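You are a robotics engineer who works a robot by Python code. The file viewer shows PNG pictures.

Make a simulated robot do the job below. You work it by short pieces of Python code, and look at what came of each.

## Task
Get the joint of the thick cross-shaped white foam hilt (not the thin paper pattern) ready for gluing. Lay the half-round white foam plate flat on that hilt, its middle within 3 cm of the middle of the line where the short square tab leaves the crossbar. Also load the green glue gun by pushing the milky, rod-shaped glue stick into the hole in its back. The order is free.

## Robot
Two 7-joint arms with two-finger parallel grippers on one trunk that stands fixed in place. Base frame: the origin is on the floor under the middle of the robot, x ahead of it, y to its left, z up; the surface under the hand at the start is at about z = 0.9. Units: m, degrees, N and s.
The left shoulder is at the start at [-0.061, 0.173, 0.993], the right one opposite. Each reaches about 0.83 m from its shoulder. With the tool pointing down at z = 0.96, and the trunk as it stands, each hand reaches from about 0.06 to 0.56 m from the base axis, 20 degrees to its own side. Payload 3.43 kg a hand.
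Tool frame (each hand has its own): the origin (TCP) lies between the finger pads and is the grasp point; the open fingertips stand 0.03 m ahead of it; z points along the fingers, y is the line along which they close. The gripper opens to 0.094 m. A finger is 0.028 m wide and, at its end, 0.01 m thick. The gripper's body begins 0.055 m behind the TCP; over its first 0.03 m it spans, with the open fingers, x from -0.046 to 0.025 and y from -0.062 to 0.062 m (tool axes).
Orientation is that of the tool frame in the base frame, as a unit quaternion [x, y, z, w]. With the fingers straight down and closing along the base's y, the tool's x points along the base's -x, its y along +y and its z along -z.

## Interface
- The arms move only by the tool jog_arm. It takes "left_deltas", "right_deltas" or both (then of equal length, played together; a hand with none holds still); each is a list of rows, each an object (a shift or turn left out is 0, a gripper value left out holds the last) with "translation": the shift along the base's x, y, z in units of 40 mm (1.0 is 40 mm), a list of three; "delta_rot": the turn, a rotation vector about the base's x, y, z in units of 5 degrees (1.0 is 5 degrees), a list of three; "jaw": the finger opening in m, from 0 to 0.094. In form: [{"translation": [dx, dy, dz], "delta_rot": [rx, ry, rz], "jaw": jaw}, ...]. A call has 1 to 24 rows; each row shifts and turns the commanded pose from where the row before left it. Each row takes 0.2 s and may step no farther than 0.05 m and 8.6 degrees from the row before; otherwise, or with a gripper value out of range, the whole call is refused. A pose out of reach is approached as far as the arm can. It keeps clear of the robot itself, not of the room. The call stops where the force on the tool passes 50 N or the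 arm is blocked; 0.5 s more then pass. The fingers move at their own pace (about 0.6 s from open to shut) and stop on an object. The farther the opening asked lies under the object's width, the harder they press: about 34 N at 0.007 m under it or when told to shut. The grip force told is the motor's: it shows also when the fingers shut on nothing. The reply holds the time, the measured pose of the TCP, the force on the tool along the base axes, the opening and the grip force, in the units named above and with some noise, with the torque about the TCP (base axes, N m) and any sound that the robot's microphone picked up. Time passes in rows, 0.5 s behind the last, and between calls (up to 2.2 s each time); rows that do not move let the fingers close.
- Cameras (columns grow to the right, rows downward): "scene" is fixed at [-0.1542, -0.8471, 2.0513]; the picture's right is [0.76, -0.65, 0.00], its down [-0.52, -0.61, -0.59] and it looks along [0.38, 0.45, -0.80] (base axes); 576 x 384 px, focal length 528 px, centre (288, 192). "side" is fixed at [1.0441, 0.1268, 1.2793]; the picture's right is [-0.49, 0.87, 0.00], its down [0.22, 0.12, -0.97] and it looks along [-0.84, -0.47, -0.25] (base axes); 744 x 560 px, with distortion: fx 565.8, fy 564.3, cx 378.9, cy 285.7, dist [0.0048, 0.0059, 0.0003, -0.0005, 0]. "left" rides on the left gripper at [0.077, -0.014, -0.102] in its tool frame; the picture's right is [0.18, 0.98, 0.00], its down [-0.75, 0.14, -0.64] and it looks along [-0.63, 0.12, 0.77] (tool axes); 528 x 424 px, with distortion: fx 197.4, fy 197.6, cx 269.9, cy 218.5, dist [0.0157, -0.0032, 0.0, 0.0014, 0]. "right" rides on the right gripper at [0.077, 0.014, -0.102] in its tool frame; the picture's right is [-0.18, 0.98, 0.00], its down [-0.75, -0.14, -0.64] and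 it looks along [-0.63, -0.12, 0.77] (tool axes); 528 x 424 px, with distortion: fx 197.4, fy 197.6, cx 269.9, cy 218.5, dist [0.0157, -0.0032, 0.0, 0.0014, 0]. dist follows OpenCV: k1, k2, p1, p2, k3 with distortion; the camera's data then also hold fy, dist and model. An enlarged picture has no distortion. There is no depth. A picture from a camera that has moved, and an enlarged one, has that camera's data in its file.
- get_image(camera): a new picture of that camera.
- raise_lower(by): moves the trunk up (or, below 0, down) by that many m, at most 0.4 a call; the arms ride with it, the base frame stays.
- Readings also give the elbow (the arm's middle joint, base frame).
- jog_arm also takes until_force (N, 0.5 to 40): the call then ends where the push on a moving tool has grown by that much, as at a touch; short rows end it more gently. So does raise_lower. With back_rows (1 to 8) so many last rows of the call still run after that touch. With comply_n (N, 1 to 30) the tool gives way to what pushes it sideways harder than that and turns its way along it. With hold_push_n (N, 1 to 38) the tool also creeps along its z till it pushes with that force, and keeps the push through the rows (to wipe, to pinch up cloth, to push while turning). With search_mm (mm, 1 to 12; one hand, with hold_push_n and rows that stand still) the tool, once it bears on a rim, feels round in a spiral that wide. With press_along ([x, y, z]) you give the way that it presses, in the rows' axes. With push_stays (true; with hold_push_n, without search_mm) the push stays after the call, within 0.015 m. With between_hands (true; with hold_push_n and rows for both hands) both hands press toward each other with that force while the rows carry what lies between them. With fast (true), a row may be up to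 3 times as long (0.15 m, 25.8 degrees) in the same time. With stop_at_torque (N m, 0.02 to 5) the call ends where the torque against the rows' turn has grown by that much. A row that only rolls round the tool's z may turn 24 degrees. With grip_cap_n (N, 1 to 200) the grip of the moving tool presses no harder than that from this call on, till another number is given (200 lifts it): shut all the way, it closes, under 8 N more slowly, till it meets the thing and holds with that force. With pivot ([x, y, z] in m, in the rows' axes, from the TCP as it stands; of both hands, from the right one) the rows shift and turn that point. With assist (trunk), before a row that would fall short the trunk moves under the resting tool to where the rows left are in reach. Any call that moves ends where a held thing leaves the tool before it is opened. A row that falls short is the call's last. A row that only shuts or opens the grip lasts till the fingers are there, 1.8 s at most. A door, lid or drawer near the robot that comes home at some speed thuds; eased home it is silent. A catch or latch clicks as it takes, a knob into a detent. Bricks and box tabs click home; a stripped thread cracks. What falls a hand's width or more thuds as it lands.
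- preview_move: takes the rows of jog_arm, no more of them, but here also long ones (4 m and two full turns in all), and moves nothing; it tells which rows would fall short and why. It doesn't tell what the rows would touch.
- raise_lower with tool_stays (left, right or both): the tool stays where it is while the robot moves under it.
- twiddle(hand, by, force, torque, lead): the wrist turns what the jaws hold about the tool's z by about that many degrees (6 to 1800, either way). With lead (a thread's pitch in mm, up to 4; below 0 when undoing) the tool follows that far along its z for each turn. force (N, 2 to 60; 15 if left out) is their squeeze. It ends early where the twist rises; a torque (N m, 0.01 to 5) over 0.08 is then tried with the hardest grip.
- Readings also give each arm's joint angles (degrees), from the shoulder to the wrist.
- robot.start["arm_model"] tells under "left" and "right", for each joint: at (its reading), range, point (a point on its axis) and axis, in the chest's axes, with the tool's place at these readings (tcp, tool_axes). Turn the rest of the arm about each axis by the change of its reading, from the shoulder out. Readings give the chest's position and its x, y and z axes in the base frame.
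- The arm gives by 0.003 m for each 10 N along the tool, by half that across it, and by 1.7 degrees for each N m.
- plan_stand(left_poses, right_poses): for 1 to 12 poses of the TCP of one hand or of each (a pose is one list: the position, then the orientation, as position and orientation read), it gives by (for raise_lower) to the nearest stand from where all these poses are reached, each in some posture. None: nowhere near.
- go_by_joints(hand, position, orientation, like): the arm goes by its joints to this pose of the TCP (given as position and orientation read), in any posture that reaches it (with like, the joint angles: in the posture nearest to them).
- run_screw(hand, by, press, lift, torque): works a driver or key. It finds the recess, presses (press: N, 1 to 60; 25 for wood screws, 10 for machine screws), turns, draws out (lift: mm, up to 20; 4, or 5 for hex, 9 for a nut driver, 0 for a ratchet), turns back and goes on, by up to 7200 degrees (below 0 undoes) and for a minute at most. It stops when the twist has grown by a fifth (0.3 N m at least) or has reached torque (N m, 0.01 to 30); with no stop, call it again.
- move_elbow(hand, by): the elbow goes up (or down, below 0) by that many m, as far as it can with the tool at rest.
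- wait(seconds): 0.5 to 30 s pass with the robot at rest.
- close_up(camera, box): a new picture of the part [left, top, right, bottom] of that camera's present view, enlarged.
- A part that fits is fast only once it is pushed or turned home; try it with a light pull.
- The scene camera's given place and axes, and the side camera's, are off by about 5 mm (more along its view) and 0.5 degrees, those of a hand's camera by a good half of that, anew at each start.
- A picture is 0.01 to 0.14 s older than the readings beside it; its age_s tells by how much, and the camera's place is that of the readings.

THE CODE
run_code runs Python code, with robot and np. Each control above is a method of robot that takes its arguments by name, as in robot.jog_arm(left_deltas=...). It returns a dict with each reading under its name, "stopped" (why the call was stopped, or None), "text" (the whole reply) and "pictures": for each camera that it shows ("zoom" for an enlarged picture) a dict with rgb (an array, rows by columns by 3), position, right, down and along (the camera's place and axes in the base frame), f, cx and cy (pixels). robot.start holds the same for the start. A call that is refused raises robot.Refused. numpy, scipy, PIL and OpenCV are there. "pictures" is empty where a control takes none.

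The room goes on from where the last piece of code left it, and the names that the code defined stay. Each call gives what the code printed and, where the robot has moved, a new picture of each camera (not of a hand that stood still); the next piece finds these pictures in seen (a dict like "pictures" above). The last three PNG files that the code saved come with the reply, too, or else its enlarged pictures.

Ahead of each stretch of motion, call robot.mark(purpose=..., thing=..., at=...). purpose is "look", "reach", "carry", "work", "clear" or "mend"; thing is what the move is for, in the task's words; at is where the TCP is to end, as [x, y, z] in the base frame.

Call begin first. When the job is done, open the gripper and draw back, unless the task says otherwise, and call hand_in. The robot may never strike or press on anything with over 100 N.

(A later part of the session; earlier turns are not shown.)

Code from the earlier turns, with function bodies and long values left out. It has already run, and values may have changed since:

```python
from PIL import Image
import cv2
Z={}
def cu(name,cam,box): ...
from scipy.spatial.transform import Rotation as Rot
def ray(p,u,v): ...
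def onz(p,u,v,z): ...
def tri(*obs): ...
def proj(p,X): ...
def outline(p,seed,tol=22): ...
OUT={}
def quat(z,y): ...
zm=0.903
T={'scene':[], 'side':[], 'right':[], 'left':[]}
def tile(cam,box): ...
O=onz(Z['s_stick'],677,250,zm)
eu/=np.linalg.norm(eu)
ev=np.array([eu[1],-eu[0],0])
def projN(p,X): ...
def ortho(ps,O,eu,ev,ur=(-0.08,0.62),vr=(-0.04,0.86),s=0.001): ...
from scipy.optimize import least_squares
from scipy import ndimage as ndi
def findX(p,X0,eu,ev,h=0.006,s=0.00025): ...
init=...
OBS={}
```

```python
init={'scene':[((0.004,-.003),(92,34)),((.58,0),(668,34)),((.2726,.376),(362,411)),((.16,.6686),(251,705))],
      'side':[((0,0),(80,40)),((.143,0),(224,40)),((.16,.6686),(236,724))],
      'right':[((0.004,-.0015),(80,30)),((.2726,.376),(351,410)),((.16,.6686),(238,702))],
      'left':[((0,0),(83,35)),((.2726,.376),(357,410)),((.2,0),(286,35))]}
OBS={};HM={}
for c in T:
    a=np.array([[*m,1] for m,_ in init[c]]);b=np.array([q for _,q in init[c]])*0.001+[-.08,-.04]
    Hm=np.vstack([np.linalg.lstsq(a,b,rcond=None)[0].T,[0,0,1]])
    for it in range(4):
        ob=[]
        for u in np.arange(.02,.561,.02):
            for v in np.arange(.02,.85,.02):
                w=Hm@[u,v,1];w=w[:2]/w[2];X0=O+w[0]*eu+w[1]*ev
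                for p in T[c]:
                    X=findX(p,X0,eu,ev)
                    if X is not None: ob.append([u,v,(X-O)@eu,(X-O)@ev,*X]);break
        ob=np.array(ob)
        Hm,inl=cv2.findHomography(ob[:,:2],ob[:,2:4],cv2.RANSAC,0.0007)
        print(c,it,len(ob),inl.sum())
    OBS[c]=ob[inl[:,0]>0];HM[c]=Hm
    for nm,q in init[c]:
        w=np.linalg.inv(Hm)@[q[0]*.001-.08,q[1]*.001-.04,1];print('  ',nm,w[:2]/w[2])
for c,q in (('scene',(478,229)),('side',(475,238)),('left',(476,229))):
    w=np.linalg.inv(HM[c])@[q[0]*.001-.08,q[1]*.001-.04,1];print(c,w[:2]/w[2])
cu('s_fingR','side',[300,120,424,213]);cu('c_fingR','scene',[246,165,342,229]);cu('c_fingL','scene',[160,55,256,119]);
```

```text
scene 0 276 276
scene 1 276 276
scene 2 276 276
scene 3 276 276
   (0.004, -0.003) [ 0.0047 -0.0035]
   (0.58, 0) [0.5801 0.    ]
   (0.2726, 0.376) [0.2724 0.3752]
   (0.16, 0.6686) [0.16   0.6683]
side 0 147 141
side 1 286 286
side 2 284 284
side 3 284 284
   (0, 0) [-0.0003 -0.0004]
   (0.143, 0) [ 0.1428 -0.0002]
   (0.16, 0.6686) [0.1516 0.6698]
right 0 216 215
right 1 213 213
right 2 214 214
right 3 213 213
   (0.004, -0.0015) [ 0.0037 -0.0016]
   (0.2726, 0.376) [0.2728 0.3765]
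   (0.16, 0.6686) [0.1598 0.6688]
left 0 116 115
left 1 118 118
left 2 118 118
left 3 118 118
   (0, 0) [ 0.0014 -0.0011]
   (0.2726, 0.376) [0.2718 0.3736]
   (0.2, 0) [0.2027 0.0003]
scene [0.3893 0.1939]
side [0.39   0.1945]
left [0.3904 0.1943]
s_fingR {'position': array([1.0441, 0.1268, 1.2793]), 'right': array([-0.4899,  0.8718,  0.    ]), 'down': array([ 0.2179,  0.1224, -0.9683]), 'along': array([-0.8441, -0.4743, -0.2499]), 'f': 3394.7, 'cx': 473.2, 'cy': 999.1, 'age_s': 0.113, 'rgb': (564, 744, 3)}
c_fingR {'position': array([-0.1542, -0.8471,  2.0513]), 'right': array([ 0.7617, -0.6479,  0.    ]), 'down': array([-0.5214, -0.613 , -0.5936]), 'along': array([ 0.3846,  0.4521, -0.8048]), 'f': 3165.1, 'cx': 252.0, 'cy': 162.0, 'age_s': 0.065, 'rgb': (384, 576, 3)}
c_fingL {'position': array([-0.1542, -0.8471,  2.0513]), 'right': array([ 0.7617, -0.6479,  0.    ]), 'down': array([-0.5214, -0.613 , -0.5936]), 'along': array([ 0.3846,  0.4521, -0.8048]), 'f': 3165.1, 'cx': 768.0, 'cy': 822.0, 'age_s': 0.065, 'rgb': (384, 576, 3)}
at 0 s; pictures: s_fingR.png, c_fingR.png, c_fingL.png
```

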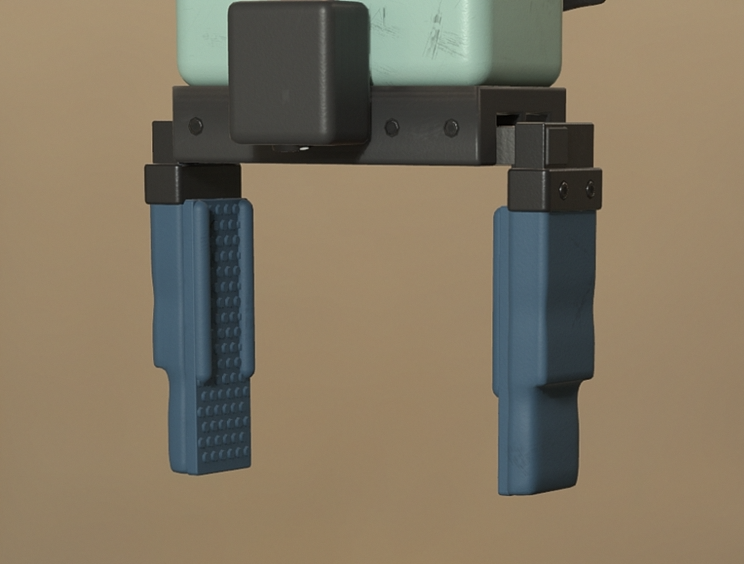

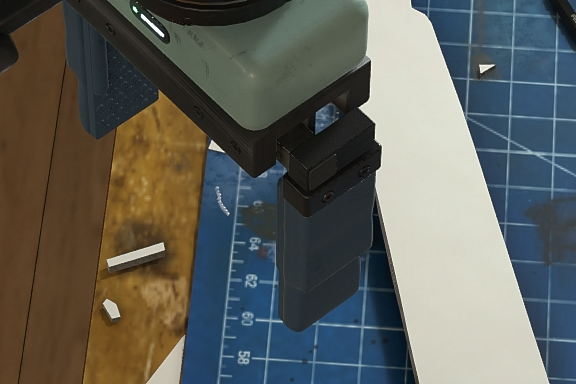

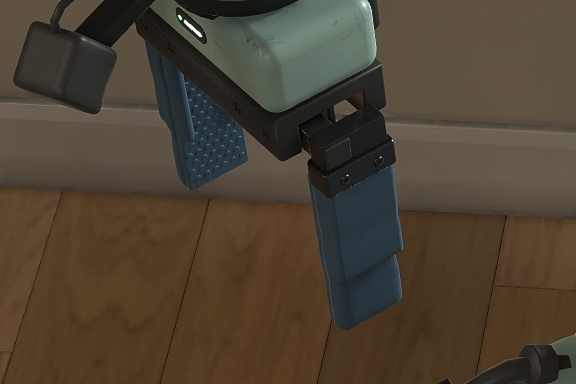

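```python
S=robot.start
def pose(r,h): return np.array(r[h+'_position'],float),Rot.from_quat(r[h+'_orientation']).as_matrix()
P0={h:pose(S,h) for h in('left','right')}
CAM0={c:S['pictures'][c] for c in T}
cu('l_fing','left',[130,120,400,280])
FO=[('side','s_fingR','right',-1,-1,198,474),('side','s_fingR','right',1,-1,251,467),('side','s_fingR','right',-1,1,499,495),
('side','s_fing','left',-1,-1,111,494),('side','s_fing','left',1,-1,139,483),('side','s_fing','left',-1,1,532,524),
('scene','c_fingL','left',1,1,193,189),('scene','c_fingL','left',-1,1,248,160),('scene','c_fingR','right',1,1,97,138),('scene','c_fingR','right',-1,1,159,101),
('right','r_fing','right',1,-1,113,144),('right','r_fing','right',-1,-1,139,198),('right','r_fing','right',1,1,372,98),('right','r_fing','right',-1,1,368,160)]
cams=['scene','side','right','left']
def unpack(x):
    D={c:(x[6*i:6*i+3],Rot.from_rotvec(x[6*i+3:6*i+6]).as_matrix()) for i,c in enumerate(cams)}
    Om=x[24:27];a=x[27];e1=np.array([np.cos(a),np.sin(a),0]);e2=np.array([e1[1],-e1[0],0])
    return D,Om,e1*x[28],e2*x[29],x[30:33]
def res(x,show=False):
    D,Om,e1,e2,fg=unpack(x);r=[]
    for i,c in enumerate(cams):
        dp,dR=D[c];o=CAM0[c]['position'];ob=OBS[c]
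        d=ob[:,4:7]-o;d/=np.linalg.norm(d,axis=1)[:,None];d=d@dR.T
        X=Om+ob[:,:1]*e1+ob[:,1:2]*e2
        e=np.cross(d,X-(o+dp)); r.append(e.ravel()/0.0003)
        if show:print(c,'rms',np.sqrt((e**2).sum(1).mean()),dp,np.degrees(x[6*i+3:6*i+6]))
        k=1 if i<2 else .6
        r.append(dp/(0.004*k));r.append(x[6*i+3:6*i+6]/np.radians(.35*k))
    for c,n,h,sx,sy,u,v in FO:
        o,d=ray(Z[n],u,v);dp,dR=D[c];X=P0[h][0]+P0[h][1]@(fg*[sx,sy,1])
        e=np.cross(dR@d,X-o-dp);r.append(e/0.0005)
        if show:print(n,sx,sy,np.linalg.norm(e))
    r.append((fg-[.0135,.047,.03])/[.001,.0005,.0005]);r.append((x[28:30]-1)/0.01)
    return np.concatenate(r)
x0=np.r_[np.zeros(24),O,np.arctan2(eu[1],eu[0]),1,1,.014,.047,.03]
sol=least_squares(res,x0,x_scale=1e-3);res(sol.x,True);print(sol.x[24:],np.degrees(sol.x[27]))
print(np.sqrt(np.diag(np.linalg.inv(sol.jac.T@sol.jac)))[24:])
```

```text
l_fing {'position': array([ 0.2213, -0.0268,  1.3108]), 'right': array([-0.1854,  0.9826, -0.0007]), 'down': array([0.7535, 0.1426, 0.6419]), 'along': array([ 0.6308,  0.1185, -0.7669]), 'f': 388.5, 'cx': 274.1, 'cy': 248.5, 'age_s': 0.022, 'rgb': (425, 528, 3)}
scene rms 0.0001414784311363614 [-0.0051  0.0019 -0.0007] [ 0.0923 -0.0051  0.1472]
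side rms 0.00013828450820451893 [-0.0031  0.0013 -0.001 ] [ 0.2995 -0.028   0.1319]
right rms 0.00014469601929175467 [ 0.0028 -0.0038  0.0012] [-0.2179  0.3955  0.1762]
left rms 0.0001618553473275562 [-0.0007  0.0008 -0.0014] [-0.0501  0.1732  0.0638]
s_fingR -1 -1 0.0004480688380703866
s_fingR 1 -1 2.6428923796316707e-05
s_fingR -1 1 5.4911735813153954e-05
s_fing -1 -1 0.00023242654232073564
s_fing 1 -1 0.00022792162165348725
s_fing -1 1 0.00012757444427401654
c_fingL 1 1 0.00028521889789405393
c_fingL -1 1 0.00028437796688798986
c_fingR 1 1 0.0005271579713661467
c_fingR -1 1 0.0007403721701462154
r_fing 1 -1 0.00046552476162933304
r_fing -1 -1 0.0006727521602335276
r_fing 1 1 0.0006840282824190023
r_fing -1 1 0.0012393672722722001
[ 0.5227 -0.0545  0.9028 -0.7834  1.0013  1.0011  0.0132  0.0479  0.03  ] -44.88382404079256
[0.0004 0.0003 0.0006 0.0009 0.0009 0.0009 0.0002 0.0002 0.0005]
at 0 s; pictures: l_fing.png
```

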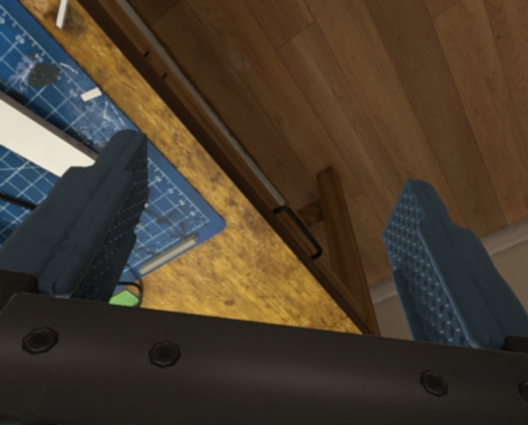

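```python
FO+= [('left','l_fing','left',1,-1,146,135),('left','l_fing','left',-1,-1,148,183),('left','l_fing','left',1,1,408,180),('left','l_fing','left',-1,1,383,237)]
sol=least_squares(res,sol.x,x_scale=1e-3);res(sol.x,True);print(sol.x[24:])
D,Om,e1,e2,fg=unpack(sol.x)
def axes(p): return np.c_[p['right'],p['down'],p['along']]
COR={c:(axes(CAM0[c]).T@D[c][0], np.linalg.inv(axes(CAM0[c]))@D[c][1]@axes(CAM0[c])) for c in cams}
def fix(p,c):
    q=dict(p);A=axes(p);q['position']=p['position']+A@COR[c][0];B=A@COR[c][1]
    q['right'],q['down'],q['along']=B.T;return q
ZR=dict(Z);pre={'s':'side','c':'scene','r':'right','l':'left'}
Z={n:fix(p,pre[n[0]]) for n,p in ZR.items()}
def cu(name,cam,box,save=True):
    p=robot.close_up(camera=cam,box=[int(b) for b in box])['pictures']['zoom'];ZR[name]=p;Z[name]=fix(p,cam)
    if save:Image.fromarray(p['rgb']).save(name+'.png')
    return Z[name]
print('plate c1',tri(('c_plate',434,71),('s_plate',219,325),('r_plate',341,390)))
print('plate c2',tri(('c_plate',357,369),('s_plate',222,199),('r_plate',111,179)))
print('tab a',tri(('c_hilt',243,112),('s_hilt',373,277),('r_hilt',283,286)))
print('tab b',tri(('c_hilt',297,103),('s_hilt',256,301),('r_hilt',272,324)))
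print('stick a',tri(('c_stick',135,121),('s_stick',572,277),('l_all',425,240)))
print('stick b',tri(('c_stick',341,132),('s_stick',140,352),('l_all',367,273)))
print('nozzle',tri(('c_gun',447,285),('s_gun',40,245)))
print('green led',tri(('c_gun',343,155),('s_gun',209,111)))
print('red led',tri(('c_gun',334,148),('s_gun',223,107)))
print('switch',tri(('c_gun',372,177),('s_gun',163,122)))
p=cu('c_gun2','scene',[352,120,448,184],False);Image.fromarray(p['rgb']).resize((1152,768),Image.BICUBIC).save('c_gun2.png')
cu('s_noz','side',[85,355,209,448])
p=Z['s_hole'];im=(255*(p['rgb'][60:280,320:520]/255.)**.45).astype(np.uint8);Image.fromarray(im).resize((800,880),Image.BICUBIC).save('hole.png')
```

```text
scene rms 0.00014195186660940538 [-0.0055  0.0022 -0.0005] [ 0.093  -0.0112  0.0992]
side rms 0.00013817789031096228 [-0.0023  0.0008 -0.001 ] [ 0.2987 -0.0277  0.0838]
right rms 0.00014496549549872969 [ 0.003  -0.0036  0.0013] [-0.2173  0.3907  0.1292]
left rms 0.0001654256354667641 [ 0.0001  0.0012 -0.0013] [-0.069   0.2044  0.0081]
s_fingR -1 -1 0.000597453155043515
s_fingR 1 -1 0.0002821306130677117
s_fingR -1 1 0.0003694231978959398
s_fing -1 -1 0.0002258811483641703
s_fing 1 -1 0.00012317806820973882
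s_fing -1 1 0.00026768704469588736
c_fingL 1 1 0.0003731309670214469
c_fingL -1 1 0.0011853723197794487
c_fingR 1 1 0.000503151096644984
c_fingR -1 1 0.001196955475572684
r_fing 1 -1 0.000262112910568694
r_fing -1 -1 0.0011140573745479835
r_fing 1 1 0.0007793855968699223
r_fing -1 1 0.0006578151964949246
l_fing 1 -1 0.0004188978303257527
l_fing -1 -1 0.0050056252225506494
l_fing 1 1 0.0005987613195960408
l_fing -1 1 0.0020005277089249797
[ 0.5232 -0.0546  0.9028 -0.7842  1.0016  1.0014  0.0128  0.048   0.03  ]
plate c1 (array([ 0.2367, -0.4572,  0.9079]), array([0.0003, 0.0002, 0.0004]))
plate c2 (array([ 0.1346, -0.529 ,  0.9077]), array([0.0002, 0.0001, 0.0002]))
tab a (array([ 0.3213, -0.4102,  0.9176]), array([0.0008, 0.0006, 0.0008]))
tab b (array([ 0.3651, -0.4346,  0.9175]), array([0.0002, 0.0001, 0.0002]))
stick a (array([ 0.5522, -0.0689,  0.9081]), array([0.0002, 0.0003, 0.0002]))
stick b (array([ 0.6231, -0.1409,  0.9089]), array([0.0008, 0.0012, 0.0016]))
nozzle (array([ 0.6877, -0.4474,  0.9666]), array([0.0006, 0.0006]))
green led (array([ 0.6639, -0.3666,  1.0339]), array([0., 0.]))
red led (array([ 0.6622, -0.3604,  1.0362]), array([0., 0.]))
switch (array([ 0.6696, -0.3865,  1.0271]), array([0.0002, 0.0002]))
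at 0 s; pictures: c_gun2.png, s_noz.png, hole.png
```

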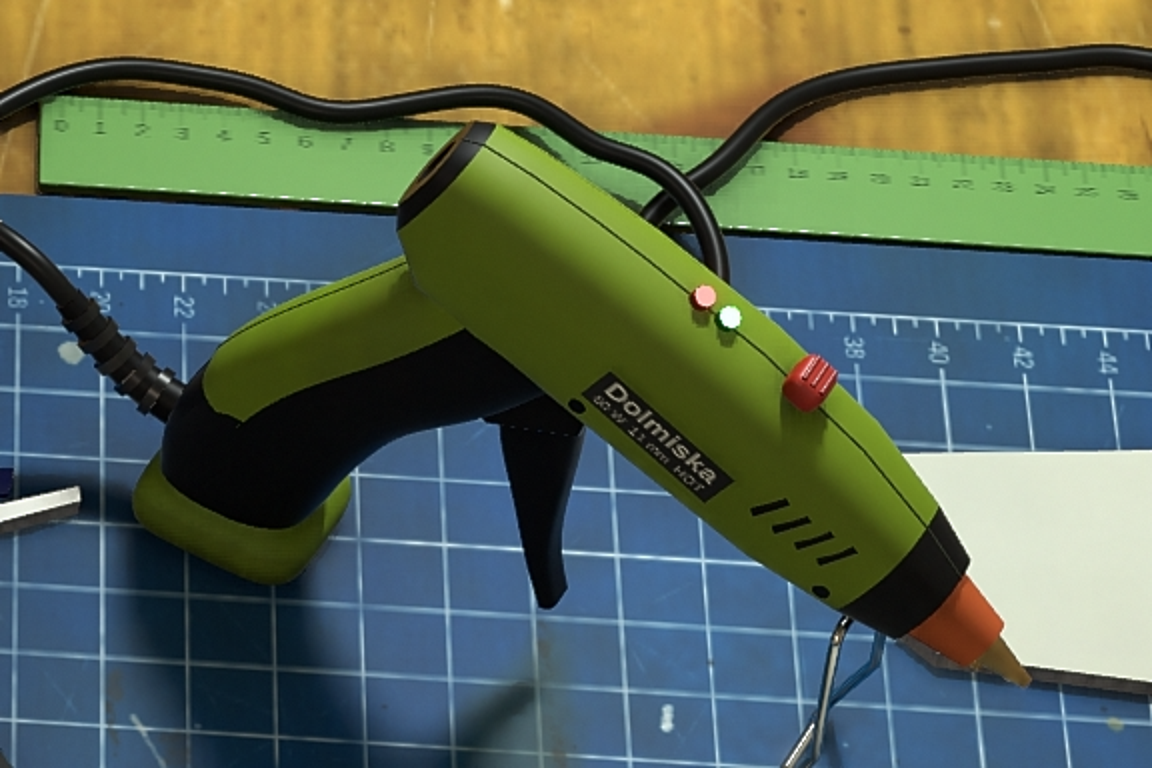

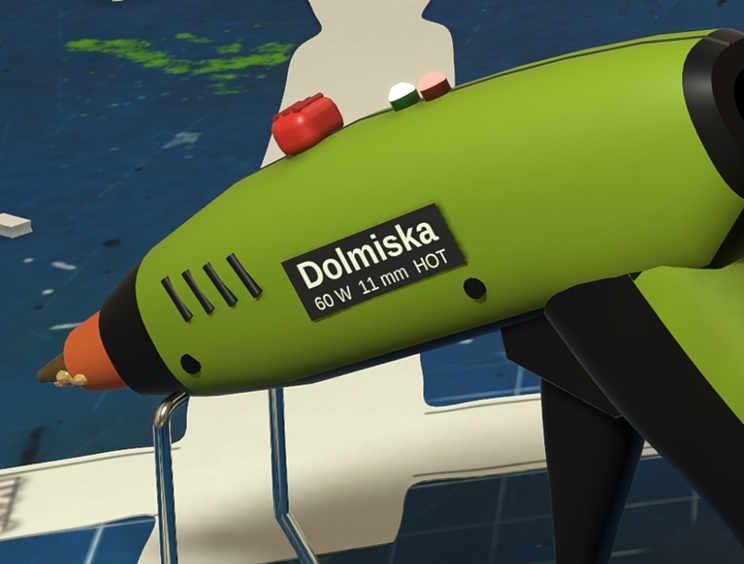

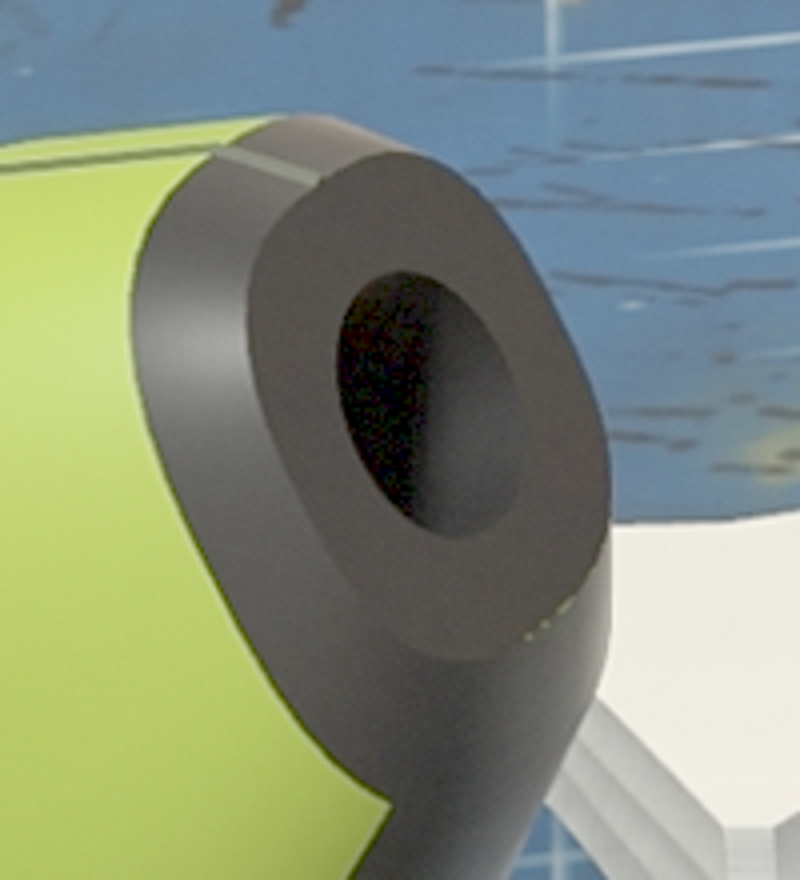

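```python
FO=[f for f in FO if not (f[1]=='l_fing' and f[3]==-1)]
sol=least_squares(res,sol.x,x_scale=1e-3);print(sol.x[24:])
D,Om,e1,e2,fg=unpack(sol.x)
COR={c:(axes(CAM0[c]).T@D[c][0], np.linalg.inv(axes(CAM0[c]))@D[c][1]@axes(CAM0[c])) for c in cams}
Z={n:fix(p,pre[n[0]]) for n,p in ZR.items()}
hole,e=tri(('s_hole',428,161.25),('c_gun2',435/2,163/2));print('hole',hole,e)
s1,e=tri(('s_hole',320+213/4,60+149/4),('c_gun2',242,72));print(s1,e)
s2,e=tri(('s_hole',320+321/4,60+182/4),('c_gun2',463/2,69));print(s2,e)
noz,e=tri(('s_noz',39,378),('c_gun2',1027/2,342));print('noz',noz,e)
l1,e=tri(('s_noz',402,90),('c_gun2',730/2,317/2));print(l1,e)
l2,e=tri(('s_noz',433,80),('c_gun2',705/2,297/2));print(l2,e)
ax=(noz-hole);print(np.linalg.norm(ax));ax/=np.linalg.norm(ax);print(ax,np.degrees(np.arcsin(ax[2])),np.degrees(np.arctan2(ax[1],ax[0])))
gf=np.array([ax[0],ax[1],0]);gf/=np.linalg.norm(gf);gn=np.array([-gf[1],gf[0],0])
for q in (s1,s2,l1,l2):print((q-hole)@gn,(q-hole)@ax)
def onplane(p,u,v,X,n):
    o,d=ray(p,u,v);return o+d*((X-o)@n)/(d@n)
rim=[(400,270),(360,290),(339,340),(340,400),(365,470),(410,525),(455,540),(500,522),(526,460),(515,380),(485,320),(445,282)]
print([round(np.linalg.norm(onplane(Z['s_hole'],320+u/4,60+v/4,hole,ax)-hole)*1000,2) for u,v in rim])
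# profile picture of the gun in its own plane
up=np.array([0,0,1.])
ims=[]
for n in ('s_gun','c_gun'):
    im=ortho([Z[n]],hole,gf,-up,(-0.16,0.18),(-0.04,0.16),0.0004).copy()
    for k in np.arange(-0.16,0.18,0.02): cv2.line(im,(int((k+.16)/.0004),0),(int((k+.16)/.0004),500),(255,0,0) if abs(k)<1e-6 else (255,160,160),1)
    for k in np.arange(-0.04,0.16,0.02): cv2.line(im,(0,int((k+.04)/.0004)),(850,int((k+.04)/.0004)),(255,0,0) if abs(k)<1e-6 else (255,160,160),1)
    ims.append(im)
Image.fromarray(np.vstack(ims)).save('prof.png')
```

```text
[ 0.5245 -0.0577  0.9054 -0.7911  0.9968  0.9961  0.0128  0.0488  0.0299]
hole [ 0.6434 -0.3008  1.0408] [0.0001 0.0001]
[ 0.6464 -0.3098  1.052 ] [0. 0.]
[ 0.645  -0.3051  1.051 ] [0.0001 0.0001]
noz [ 0.686  -0.4504  0.9682] [0.0004 0.0004]
[ 0.6625 -0.3692  1.0355] [0.0001 0.0001]
[ 0.6606 -0.3631  1.038 ] [0. 0.]
0.17162928021983143
[ 0.2482 -0.8714 -0.4231] -25.032689096265017 -74.09984328004249
0.0003904703410348053 0.003858262983285699
0.0003828389681306751 -0.00018464391244115967
-0.00039643843841955146 0.06656178351853047
-0.0005201878982714699 0.05972224596580286
[np.float64(6.15), np.float64(6.19), np.float64(6.2), np.float64(6.26), np.float64(6.29), np.float64(6.35), np.float64(6.12), np.float64(6.0), np.float64(6.04), np.float64(6.04), np.float64(6.14), np.float64(6.17)]
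at 0 s; pictures: prof.png
```

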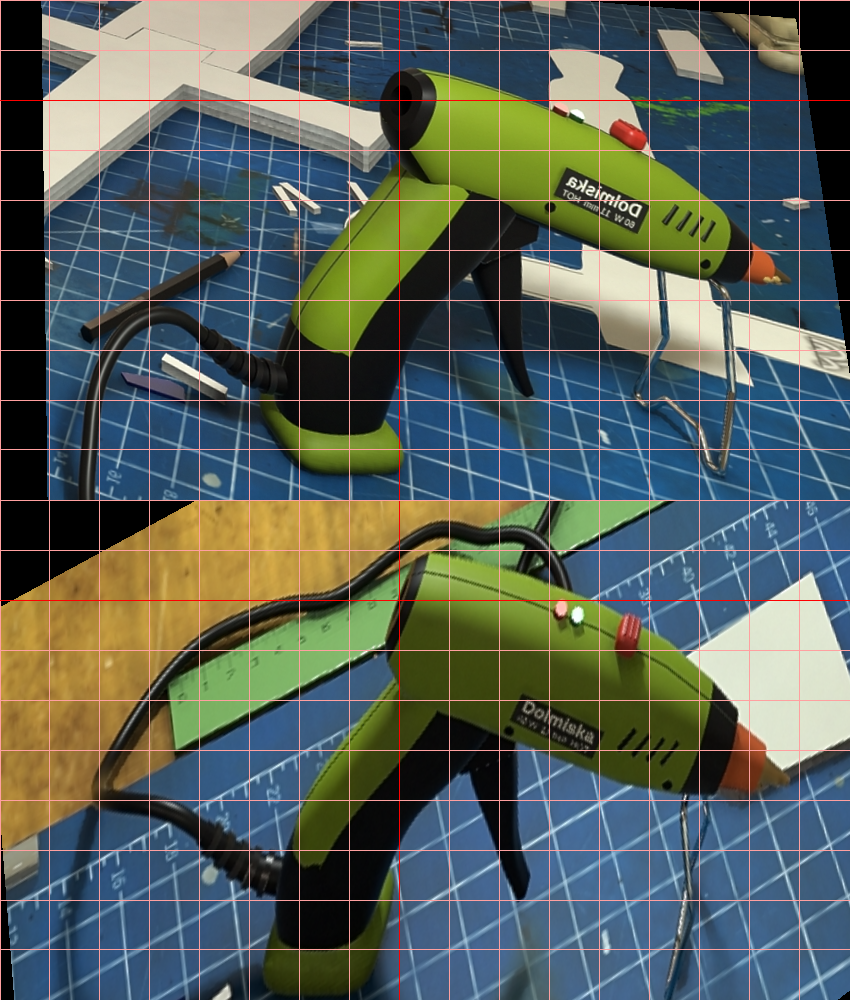

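```python
Z=dict(ZR)
sol=least_squares(res,x0,method='lm');res(sol.x,True);print(sol.x[24:])
D,Om,e1,e2,fg=unpack(sol.x)
COR={c:(axes(CAM0[c]).T@D[c][0], np.linalg.inv(axes(CAM0[c]))@D[c][1]@axes(CAM0[c])) for c in cams}
Z={n:fix(p,pre[n[0]]) for n,p in ZR.items()}
hole,e=tri(('s_hole',428,161.25),('c_gun2',435/2,163/2));print('hole',hole,e)
noz,e=tri(('s_noz',39,378),('c_gun2',1027/2,342));print('noz',noz,e)
ax=(noz-hole);ax/=np.linalg.norm(ax);print(ax,np.degrees(np.arcsin(ax[2])),np.degrees(np.arctan2(ax[1],ax[0])))
gf=np.array([ax[0],ax[1],0]);gf/=np.linalg.norm(gf);gn=np.array([-gf[1],gf[0],0])
sa,e=tri(('c_stick',135,121),('s_stick',572,277));print(sa,e)
sb,e=tri(('c_stick',341,132),('s_stick',140,352));print(sb,e,np.linalg.norm(sa-sb))
AM=S['arm_model']
CH=[np.array(S['chest position']),np.array(S['chest axes']).T]
def rotm(a,t):
    K=np.array([[0,-a[2],a[1]],[a[2],0,-a[0]],[-a[1],a[0],0]]);return np.eye(3)+np.sin(t)*K+(1-np.cos(t))*K@K
AMn={h:dict(at=np.array(AM[h]['at']),pt=np.array(AM[h]['point']),ax=np.array([a/np.linalg.norm(a) for a in np.array(AM[h]['axis'])]),tcp=np.array(AM[h]['tcp']),R=np.array(AM[h]['tool_axes']).T,rg=np.array(AM[h]['range'])) for h in AM}
def fk(h,q,full=False):
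    m=AMn[h];R=CH[1].copy();t=CH[0].copy();pts=[];axs=[]
    for i in range(7):
        pts.append(R@m['pt'][i]+t);axs.append(R@m['ax'][i])
        Ri=rotm(m['ax'][i],np.radians(q[i]-m['at'][i]));t=t+R@(m['pt'][i]-Ri@m['pt'][i]);R=R@Ri
    if full:return R@m['tcp']+t,R@m['R'],np.array(pts),np.array(axs)
    return R@m['tcp']+t,R@m['R']
def ik(h,p,R,q0,n=80):
    q=np.array(q0,float);rg=AMn[h]['rg']
    for _ in range(n):
        pp,RR,pts,axs=fk(h,q,True);e=np.r_[p-pp,0.3*Rot.from_matrix(R@RR.T).as_rotvec()]
        if np.linalg.norm(e)<1e-4:break
        J=np.vstack([np.cross(axs,pp-pts).T,0.3*axs.T])
        for k in range(3):
            dq=J.T@np.linalg.solve(J@J.T+2e-4*np.eye(6),e)
            bad=((q<=rg[:,0]+2)&(dq<0))|((q>=rg[:,1]-2)&(dq>0))
            if not bad.any():break
            J[:,bad]=0
        dq*=min(1,0.3/np.abs(dq).max());q=np.clip(q+np.degrees(dq),rg[:,0]+2,rg[:,1]-2)
    return q,np.linalg.norm(e)
for h in AM:print(fk(h,S[h+'_joint angles'],True)[:3])
```

```text
scene rms 0.00014150900221558555 [-0.0051  0.0019 -0.0006] [ 0.0911 -0.0044  0.1449]
side rms 0.0001383253583727158 [-0.003   0.0013 -0.001 ] [ 0.3    -0.0279  0.1298]
right rms 0.00014463212388598923 [ 0.0028 -0.0038  0.0012] [-0.2179  0.3952  0.1743]
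left rms 0.00016185837189259915 [-0.0007  0.0009 -0.0015] [-0.0545  0.1734  0.0612]
s_fingR -1 -1 0.00039580668751960327
s_fingR 1 -1 4.183772576333966e-05
s_fingR -1 1 7.957747788647127e-05
s_fing -1 -1 0.00015239041309007533
s_fing 1 -1 0.00019631838957988635
s_fing -1 1 0.00015221975601653788
c_fingL 1 1 0.0002753225091038362
c_fingL -1 1 0.00029336018045547136
c_fingR 1 1 0.0004964071067047392
c_fingR -1 1 0.0007780550737663467
r_fing 1 -1 0.0004130918691886328
r_fing -1 -1 0.0007368100867228517
r_fing 1 1 0.0006419729078271512
r_fing -1 1 0.0012478518403268328
l_fing 1 -1 0.00042738592247577764
l_fing 1 1 0.0003291316086652526
[ 0.5227 -0.0545  0.9028 -0.7834  1.0014  1.0012  0.0132  0.0479  0.03  ]
hole [ 0.644  -0.2978  1.0388] [0.0001 0.0001]
noz [ 0.6879 -0.4477  0.9659] [0.0003 0.0003]
[ 0.2546 -0.8697 -0.4227] -25.007756389760544 -73.68090665426753
[ 0.5516 -0.0687  0.908 ] [0.0003 0.0003]
[ 0.6231 -0.1395  0.9084] [0. 0.] 0.10059609186726283
(array([ 0.2973, -0.0118,  1.2098]), array([[-1.    , -0.    ,  0.0009],
       [-0.    ,  1.    , -0.0008],
       [-0.0009, -0.0009, -1.    ]]), array([[-0.0831,  0.1198,  0.8466],
       [-0.0608,  0.174 ,  0.9934],
       [-0.0253,  0.1742,  1.0834],
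       [ 0.0801,  0.1489,  1.2844],
       [ 0.1478,  0.1076,  1.3481],
       [ 0.2972, -0.0115,  1.4149],
       [ 0.2972, -0.0116,  1.3449]]))
(array([ 0.2351, -0.3594,  1.2099]), array([[-1.    ,  0.0013,  0.0016],
       [ 0.0013,  1.    , -0.0002],
       [-0.0016, -0.0002, -1.    ]]), array([[-0.083 , -0.1186,  0.8466],
       [-0.0607, -0.1728,  0.9934],
       [-0.0619, -0.2032,  1.0852],
       [-0.0294, -0.2792,  1.2983],
       [ 0.0469, -0.3108,  1.3574],
       [ 0.2348, -0.3594,  1.4149],
       [ 0.2349, -0.3594,  1.3449]]))
at 0 s; pictures: none, as the robot has not moved
```

```python
SL=np.array([-0.0608,0.174,0.9934]);SR=np.array([-0.0607,-0.1728,0.9934])
d=hole-SL;d[2]=0;d/=np.linalg.norm(d)
for z in (1.05,0.85,0.72):
  for L in (0.78,0.80,0.81,0.82,0.83,0.85,0.88):
    p=SL+d*L;p[2]=z
    r=robot.plan_stand(left_poses=[[*map(float,p),*map(float,quat(d,[-d[1],d[0],0]))]])
    print(z,L,r['text'])
```

```text
1.05 0.78 by: 0.0
1.05 0.8 by: None
1.05 0.81 by: None
1.05 0.82 by: None
1.05 0.83 by: None
1.05 0.85 by: None
1.05 0.88 by: None
0.85 0.78 by: 0.0
0.85 0.8 by: None
0.85 0.81 by: None
0.85 0.82 by: None
0.85 0.83 by: None
0.85 0.85 by: None
0.85 0.88 by: None
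0.72 0.78 by: -0.2
0.72 0.8 by: None
0.72 0.81 by: None
0.72 0.82 by: None
0.72 0.83 by: None
0.72 0.85 by: None
0.72 0.88 by: None
at 0 s; pictures: scene, side
```

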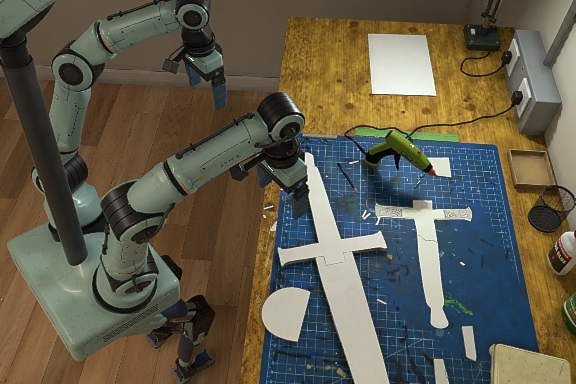

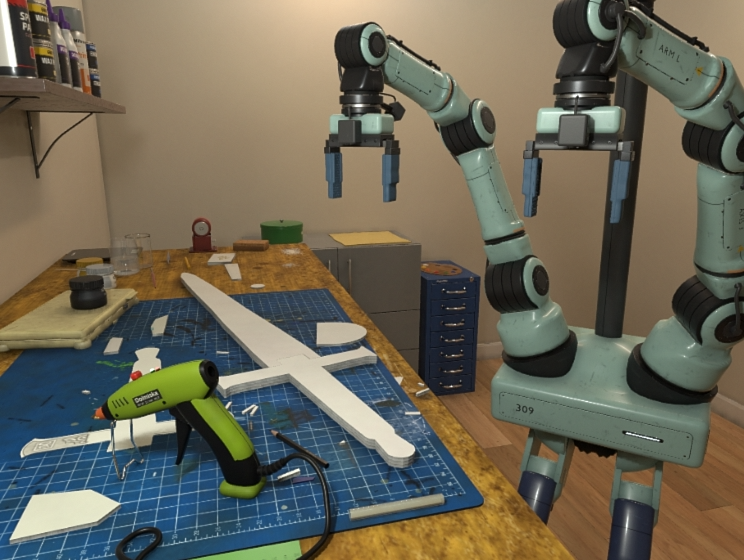

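```python
def Rm(z,y): return Rot.from_quat(quat(z,y)).as_matrix()
def row(p0,R0,p1,R1,jaw=None):
    r={'translation':[float(v) for v in (np.array(p1)-p0)/0.04],'delta_rot':[float(v) for v in np.degrees(Rot.from_matrix(R1@R0.T).as_rotvec())/5]}
    if jaw is not None:r['jaw']=float(jaw)
    return r
def rows(ps):
    return [row(*a[:2],*b) for a,b in zip(ps[:-1],ps[1:])]
Rh=Rm(d,[-d[1],d[0],0])
ps=[P0['left']]+[(SL+d*L+[0,0,0.06],Rh) for L in (0.7,0.78,0.79,0.80,0.81,0.82,0.83,0.85)]
print(robot.preview_move(left_deltas=rows(ps))['text'])
```

```text
left hand would fall short: row 7, 8 (row 7: the arm is stretched; short by 0.005 m and 0.0 degrees; the last pose is in reach with the trunk moved by 0.05 m; with assist the robot looks for a place from which the rows are in reach)
at 0 s; pictures: scene, side
```

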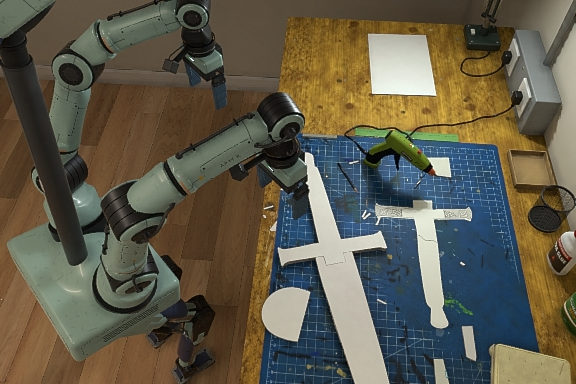

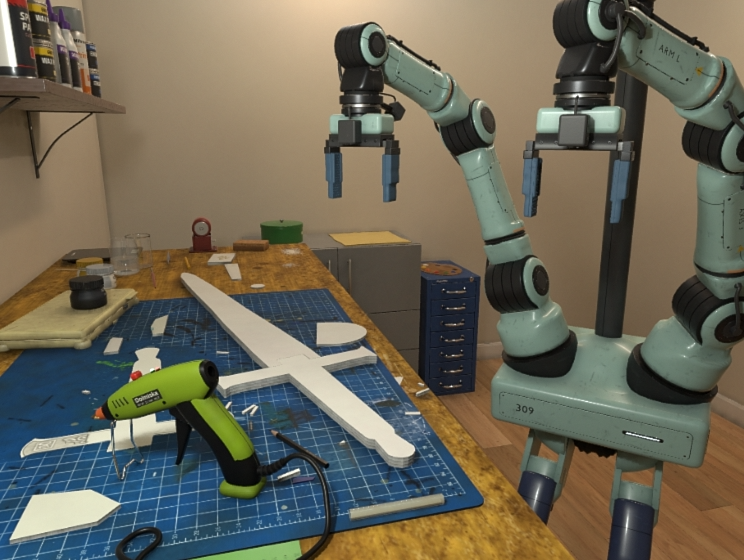

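```python
for L in (0.84,0.86,0.87,0.88,0.90,0.93):
    ps=[P0['left']]+[(SL+d*l+[0,0,0.06],Rh) for l in (0.7,L)]
    print(L,robot.preview_move(left_deltas=rows(ps))['text'])
```

```text
0.84 left hand would fall short: row 2 (row 2: the arm is stretched; short by 0.015 m and 0.0 degrees; the last pose is in reach with the trunk moved by 0.05 m; with assist the robot looks for a place from which the rows are in reach)
0.86 left hand would fall short: row 2 (row 2: the arm is stretched; short by 0.036 m and 0.0 degrees; no clear posture reaches the last pose from here; with assist the robot looks for a place from which the rows are in reach)
0.87 left hand would fall short: row 2 (row 2: the arm is stretched; short by 0.046 m and 0.0 degrees; no clear posture reaches the last pose from here; with assist the robot looks for a place from which the rows are in reach)
0.88 left hand would fall short: row 2 (row 2: the arm is stretched; short by 0.055 m and 0.0 degrees; no clear posture reaches the last pose from here; with assist the robot looks for a place from which the rows are in reach)
0.9 left hand would fall short: row 2 (row 2: the arm is stretched; short by 0.074 m and 0.0 degrees; no clear posture reaches the last pose from here; with assist the robot looks for a place from which the rows are in reach)
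0.93 left hand would fall short: row 2 (row 2: the arm is stretched; short by 0.104 m and 0.0 degrees; no clear posture reaches the last pose from here; with assist the robot looks for a place from which the rows are in reach)
at 0 s; pictures: scene, side
```

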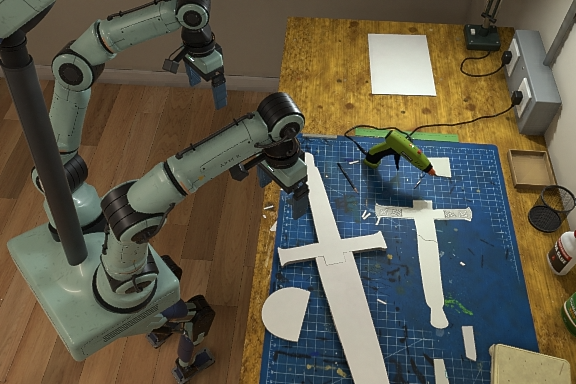

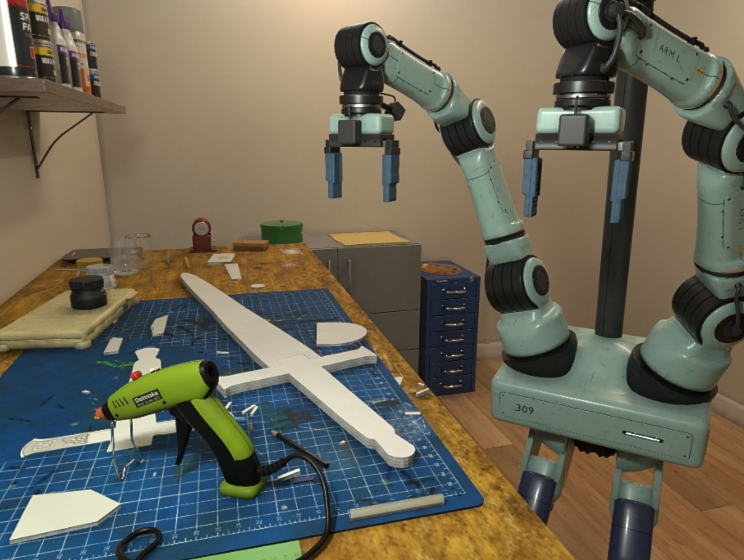

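```python
from scipy.spatial import cKDTree
def boxpts(lo,hi,s=0.006):
    g=[np.linspace(a,b,max(2,int((b-a)/s)+1)) for a,b in zip(lo,hi)]
    P=np.stack(np.meshgrid(*g),-1).reshape(-1,3)
    return P[((P==lo)|(P==hi)).any(1)]
def handpts(h,w):
    B=[boxpts([-.014,w/2,-.045],[.014,w/2+.016,.005]),boxpts([-.014,-w/2-.016,-.045],[.014,-w/2,.005]),
       boxpts([-.014,w/2,0],[.014,w/2+.01,.03]),boxpts([-.014,-w/2-.01,0],[.014,-w/2,.03]),
       boxpts([-.015,w/2,-.066],[.015,w/2+.02,-.04]),boxpts([-.015,-w/2-.02,-.066],[.015,-w/2,-.04]),
       boxpts([-.025,-.052,-.115],[.025,.052,-.055]),boxpts([-.046,-.018,-.098],[-.025,.018,-.058])]
    s=-1 if h=='left' else 1
    B.append(boxpts([.062,s*.016-.022,-.135],[.11,s*.016+.022,-.088]))
    t=np.linspace(0,6.28,40);B+= [np.c_[.047*np.cos(t),.047*np.sin(t),0*t+z] for z in np.arange(-.25,-.114,.008)]
    return np.vstack(B)
G=np.c_[gf,gn,up]
def rightgrip(beta,gam=30,fz=(-0.013,-0.080),depth=0.012,side=1):
    g=np.radians(gam);b=np.radians(beta)
    c=G@[np.cos(g),0,-np.sin(g)];hh=G@[np.sin(g),0,np.cos(g)];z=gn*np.cos(b)-hh*np.sin(b)
    R=Rm(z,c*side);return hole+G@[fz[0],0,fz[1]]-z*depth,R
def leftins(theta,phi,dep,hole=hole,ax=ax,gl=0.089):
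    # theta: angle stick to tool z; phi: roll toward the robot
    th,ph=np.radians([theta,phi]);n=np.cross(up,ax);n/=np.linalg.norm(n);u=np.cross(ax,n)
    w=-u*np.cos(ph)+n*np.sin(ph);z=ax*np.cos(th)+w*np.sin(th);x=-ax*np.sin(th)+w*np.cos(th)
    R=np.c_[x,np.cross(z,x),z];gp=np.array([.0135-.0045*np.cos(th),0,.03-.0045*np.sin(th)])
    return hole+ax*(dep-gl)-R@gp,R
HL=handpts('left',.011);HR=handpts('right',.042)
for beta in (20,30,35):
    pr,Rr=rightgrip(beta);PR=HR@Rr.T+pr;tr=cKDTree(PR)
    print('beta',beta,'x',Rr[:,0],'wrist',np.linalg.norm(pr-.205*Rr[:,2]-SR),'minz',PR[:,2].min())
    for th in (45,55,65):
        o=[]
        for ph in (80,90,100,110,120):
            pl,Rl=leftins(th,ph,0.068);PL=HL@Rl.T+pl
            o.append('%d: c%.3f w%.3f'%(ph,tr.query(PL)[0].min(),np.linalg.norm(pl-.205*Rl[:,2]-SL)))
        print('  ',th,o)
```

```text
beta 20 x [ 0.4603 -0.3548  0.8138] wrist 0.5559760285057939 minz 0.9265481206216324
   45 ['80: c0.017 w0.644', '90: c0.012 w0.627', '100: c0.014 w0.614', '110: c0.014 w0.606', '120: c0.012 w0.603']
   55 ['80: c0.008 w0.654', '90: c0.002 w0.634', '100: c0.000 w0.620', '110: c0.002 w0.611', '120: c0.001 w0.608']
   65 ['80: c0.001 w0.671', '90: c0.001 w0.650', '100: c0.001 w0.635', '110: c0.001 w0.625', '120: c0.000 w0.621']
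beta 30 x [ 0.6015 -0.2751  0.75  ] wrist 0.5813843429153338 minz 0.9249786259155321
   45 ['80: c0.006 w0.644', '90: c0.006 w0.627', '100: c0.008 w0.614', '110: c0.009 w0.606', '120: c0.008 w0.603']
   55 ['80: c0.001 w0.654', '90: c0.002 w0.634', '100: c0.001 w0.620', '110: c0.001 w0.611', '120: c0.001 w0.608']
   65 ['80: c0.001 w0.671', '90: c0.001 w0.650', '100: c0.001 w0.635', '110: c0.001 w0.625', '120: c0.001 w0.621']
beta 35 x [ 0.6656 -0.2319  0.7094] wrist 0.5957878233209201 minz 0.9243999920627061
   45 ['80: c0.001 w0.644', '90: c0.004 w0.627', '100: c0.004 w0.614', '110: c0.006 w0.606', '120: c0.004 w0.603']
   55 ['80: c0.001 w0.654', '90: c0.001 w0.634', '100: c0.001 w0.620', '110: c0.001 w0.611', '120: c0.002 w0.608']
   65 ['80: c0.001 w0.671', '90: c0.001 w0.650', '100: c0.001 w0.635', '110: c0.000 w0.625', '120: c0.000 w0.621']
at 0 s; pictures: none, as the robot has not moved
```

```python
def rightgrip(beta,gam=30,fz=(-0.013,-0.080),depth=0.012,psi=0):
    g,b,s=np.radians([gam,beta,psi])
    c=G@[np.cos(g),0,-np.sin(g)];hh=G@[np.sin(g),0,np.cos(g)]
    c2=c*np.cos(s)+gn*np.sin(s);n2=gn*np.cos(s)-c*np.sin(s)
    z=n2*np.cos(b)-hh*np.sin(b)
    R=Rm(z,c2);return hole+G@[fz[0],0,fz[1]]-z*depth,R
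for gam,fz in ((30,(-.013,-.080)),(22,(-.020,-.092))):
 for psi in (0,15):
  for beta in (10,20):
    pr,Rr=rightgrip(beta,gam,fz,0.014,psi);PR=HR@Rr.T+pr;tr=cKDTree(PR)
    print(gam,psi,'beta',beta,'wrist',round(np.linalg.norm(pr-.205*Rr[:,2]-SR),3),'minz',PR[:,2].min().round(3))
    for th in (35,45):
        o=[]
        for ph in (80,95,110):
            pl,Rl=leftins(th,ph,0.062);PL=HL@Rl.T+pl;dd,ii=tr.query(PL);k=dd.argmin()
            o.append('%d: c%.3f w%.3f'%(ph,dd[k],np.linalg.norm(pl-.205*Rl[:,2]-SL)))
        print('  ',th,o,HL[k],HR[ii[k]])
```

```text
30 0 beta 10 wrist 0.535 minz 0.921
   35 ['80: c0.034 w0.639', '95: c0.033 w0.619', '110: c0.031 w0.608'] [-0.014  -0.0215  0.005 ] [ 0.014  -0.037  -0.0138]
   45 ['80: c0.030 w0.641', '95: c0.022 w0.616', '110: c0.020 w0.602'] [-0.046 -0.018 -0.058] [ 0.0062 -0.052  -0.073 ]
30 0 beta 20 wrist 0.555 minz 0.927
   35 ['80: c0.024 w0.639', '95: c0.025 w0.619', '110: c0.027 w0.608'] [-0.014  -0.0215  0.005 ] [ 0.014 -0.037 -0.02 ]
   45 ['80: c0.019 w0.641', '95: c0.018 w0.616', '110: c0.020 w0.602'] [-0.046 -0.018 -0.058] [-0.0125 -0.052  -0.073 ]
30 15 beta 10 wrist 0.572 minz 0.911
   35 ['80: c0.046 w0.639', '95: c0.042 w0.619', '110: c0.036 w0.608'] [-0.014  -0.0215  0.005 ] [ 0.014  -0.037  -0.0013]
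   45 ['80: c0.046 w0.641', '95: c0.038 w0.616', '110: c0.032 w0.602'] [-0.014  -0.0215  0.005 ] [ 0.014  -0.037  -0.0013]
30 15 beta 20 wrist 0.589 minz 0.923
   35 ['80: c0.041 w0.639', '95: c0.038 w0.619', '110: c0.034 w0.608'] [-0.014  -0.0215  0.005 ] [ 0.014  -0.037  -0.0075]
   45 ['80: c0.037 w0.641', '95: c0.034 w0.616', '110: c0.029 w0.602'] [-0.014  -0.0215  0.005 ] [ 0.014  -0.037  -0.0075]
22 0 beta 10 wrist 0.528 minz 0.91
   35 ['80: c0.044 w0.639', '95: c0.041 w0.619', '110: c0.032 w0.608'] [-0.046 -0.018 -0.058] [ 0.025 -0.052 -0.073]
   45 ['80: c0.031 w0.641', '95: c0.027 w0.616', '110: c0.014 w0.602'] [-0.046 -0.018 -0.058] [ 0.025 -0.052 -0.079]
22 0 beta 20 wrist 0.544 minz 0.918
   35 ['80: c0.037 w0.639', '95: c0.030 w0.619', '110: c0.029 w0.608'] [-0.014  -0.0215 -0.02  ] [ 0.025 -0.052 -0.055]
   45 ['80: c0.026 w0.641', '95: c0.014 w0.616', '110: c0.013 w0.602'] [-0.046   0.0036 -0.058 ] [ 0.025 -0.052 -0.097]
22 15 beta 10 wrist 0.566 minz 0.902
   35 ['80: c0.059 w0.639', '95: c0.055 w0.619', '110: c0.049 w0.608'] [-0.014  -0.0215  0.005 ] [ 0.014  -0.037  -0.0075]
   45 ['80: c0.051 w0.641', '95: c0.045 w0.616', '110: c0.035 w0.602'] [-0.046 -0.018 -0.058] [ 0.025 -0.052 -0.061]
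22 15 beta 20 wrist 0.58 minz 0.915
   35 ['80: c0.047 w0.639', '95: c0.045 w0.619', '110: c0.045 w0.608'] [-0.014  -0.0215  0.005 ] [ 0.014  -0.037  -0.0138]
   45 ['80: c0.043 w0.641', '95: c0.038 w0.616', '110: c0.034 w0.602'] [-0.046 -0.018 -0.058] [ 0.0188 -0.052  -0.067 ]
at 0 s; pictures: none, as the robot has not moved
```

```python
zt=0.9078
pc1,_=tri(('c_plate',434,71),('s_plate',219,325),('r_plate',341,390));pc2,_=tri(('c_plate',357,369),('s_plate',222,199),('r_plate',111,179))
ta,_=tri(('c_hilt',243,112),('s_hilt',373,277),('r_hilt',283,286));tb,_=tri(('c_hilt',297,103),('s_hilt',256,301),('r_hilt',272,324))
tab=(ta+tb)/2;print(pc1,pc2,tab)
pm=(pc1+pc2)[:2]/2;px=(pc1-pc2)[:2];print(np.linalg.norm(px));px/=np.linalg.norm(px);py=np.array([-px[1],px[0]])
for n in ['r_plate','c_plate','s_plate']:
    p=Z[n]; s=proj(p,[0.165,-0.46,0.909]).astype(int)
    c=outline(p,(int(s[0]),int(s[1])),50 if n!='s_plate' else 22)
    P=np.array([onz(p,u+.5,v+.5,zt) for u,v in c])[:,:2]; OUT[n]=P
    L=(P-pm)@np.c_[px,py];M=cv2.moments((P*1000).astype(np.float32));cen=np.array([M['m10'],M['m01']])/M['m00']/1000
    print(n,L.min(0),L.max(0),cen,(cen-pm)@np.c_[px,py])
    print([round(1000*L[np.abs(L[:,0]-x)<0.0005,1].max(),1) for x in np.arange(-.06,.061,.01)])
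```

```text
[ 0.2365 -0.4573  0.9079] [ 0.1346 -0.5291  0.9076] [ 0.343  -0.4223  0.9175]
0.12471683896846195
r_plate [-0.0637 -0.0001] [0.0645 0.098 ] [ 0.1603 -0.4579] [-0.0003  0.0433]
[np.float64(54.7), np.float64(74.9), np.float64(85.1), np.float64(91.7), np.float64(95.6), np.float64(97.4), np.float64(97.7), np.float64(96.6), np.float64(93.9), np.float64(88.9), np.float64(82.1), np.float64(71.8), np.float64(53.9)]
c_plate [-0.064  -0.0004] [0.0643 0.0978] [ 0.1603 -0.4582] [-0.0005  0.0431]
[np.float64(55.3), np.float64(75.4), np.float64(84.9), np.float64(91.4), np.float64(95.5), np.float64(97.2), np.float64(97.7), np.float64(96.5), np.float64(93.5), np.float64(88.6), np.float64(81.7), np.float64(71.3), np.float64(53.9)]
s_plate [-0.0625 -0.0001] [0.0649 0.0976] [ 0.1611 -0.4576] [0.0005 0.0432]
[np.float64(47.9), np.float64(73.3), np.float64(83.3), np.float64(90.5), np.float64(94.8), np.float64(97.0), np.float64(97.6), np.float64(96.5), np.float64(93.8), np.float64(88.8), np.float64(81.4), np.float64(71.6), np.float64(53.9)]
at 0 s; pictures: none, as the robot has not moved
```

```python
from scipy.spatial.transform import Slerp, RotationSpline
from scipy.interpolate import CubicSpline, PchipInterpolator
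PL_=OUT['r_plate']
t=np.radians(16);c2=py*np.cos(t)+px*np.sin(t);s2=px*np.cos(t)-py*np.sin(t)
Ls=(PL_-pm)@np.c_[s2,c2]
for s0 in np.arange(0.004,0.02,0.002):
    m=Ls[:,0]>s0;print(round(s0,3),Ls[m,1].min().round(4),Ls[m,1].max().round(4),np.ptp(Ls[m,1]).round(4))
s0=0.0115;m=Ls[:,0]>s0;cm=(Ls[m,1].min()+Ls[m,1].max())/2
gp=np.r_[pm+s2*(s0+0.0135)+c2*cm,0.9028+0.03+0.001];gR=Rm([0,0,-1],[*c2,0]);print(gp)
pmid=pm+py*0.046;midT=gR.T@(np.r_[pmid,gp[2]]-gp);print('mid in tool',midT)
cb=(tb-ta)[:2];cb/=np.linalg.norm(cb);dyaw=np.arctan2(cb[1],cb[0])-np.arctan2(px[1],px[0]);print(np.degrees(dyaw))
pR=rotm(up,dyaw)@gR;pp=tab-pR@midT;pp[2]=0.9175+0.031;print(pp)
pr,Rr=rightgrip(17,28,(-.014,-.082),0.012,8)
seq=[P0['right'],(gp+[0,0,.03],gR),(gp,gR),(gp+[0,0,.05],gR),(pp+[0,0,.04],pR),(pp,pR),(pp+[0,0,.08],pR),(pr-Rr[:,2]*.07,Rr),(pr,Rr)]
print(robot.preview_move(right_deltas=rows(seq))['text'])
q=S['right_joint angles']
for a,b in zip(seq[:-1],seq[1:]):
    sl=Slerp([0,1],Rot.from_matrix([a[1],b[1]]))
    for u in np.linspace(0,1,12): q,e=ik('right',a[0]+(b[0]-a[0])*u,sl(u).as_matrix(),q)
    print(q.round(0),round(e,4),fk('right',q,True)[2][3])
```

```text
0.004 0.0013 0.0936 0.0922
0.006 0.0019 0.0931 0.0913
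0.008 0.0025 0.0925 0.0899
0.01 0.0032 0.092 0.0888
0.012 0.0036 0.0911 0.0875
0.014 0.0041 0.0903 0.0861
0.016 0.005 0.0894 0.0844
0.018 0.0054 0.0881 0.0827
[ 0.1936 -0.4402  0.9338]
mid in tool [ 0.0377 -0.0032  0.    ]
-64.28034260149754
[ 0.3719 -0.4468  0.9485]
every row is in reach
[ 15.  -9. -20. 111. -16.  59. -50.] 0.0 [-0.034  -0.291   1.2943]
[ 16.  -6. -22. 114. -16.  53. -51.] 0.0 [-0.0203 -0.2955  1.291 ]
[ 15. -10. -19. 109. -16.  63. -50.] 0.0 [-0.0417 -0.2885  1.2959]
[ 11.  19. -17.  70.  -9.  75.  18.] 0.0 [ 0.1094 -0.308   1.2343]
[ 12.  20. -17.  75.  -8.  69.  18.] 0.0 [ 0.1155 -0.3108  1.2282]
[ 10.  18. -16.  63.  -9.  83.  18.] 0.0 [ 0.1073 -0.306   1.2368]
[29. 34.  6. 77. 87. 49. 80.] 0.0 [ 0.1525 -0.3501  1.1617]
[22. 44.  6. 63. 84. 43. 86.] 0.0 [ 0.1925 -0.3301  1.1214]
at 0 s; pictures: scene, side
```

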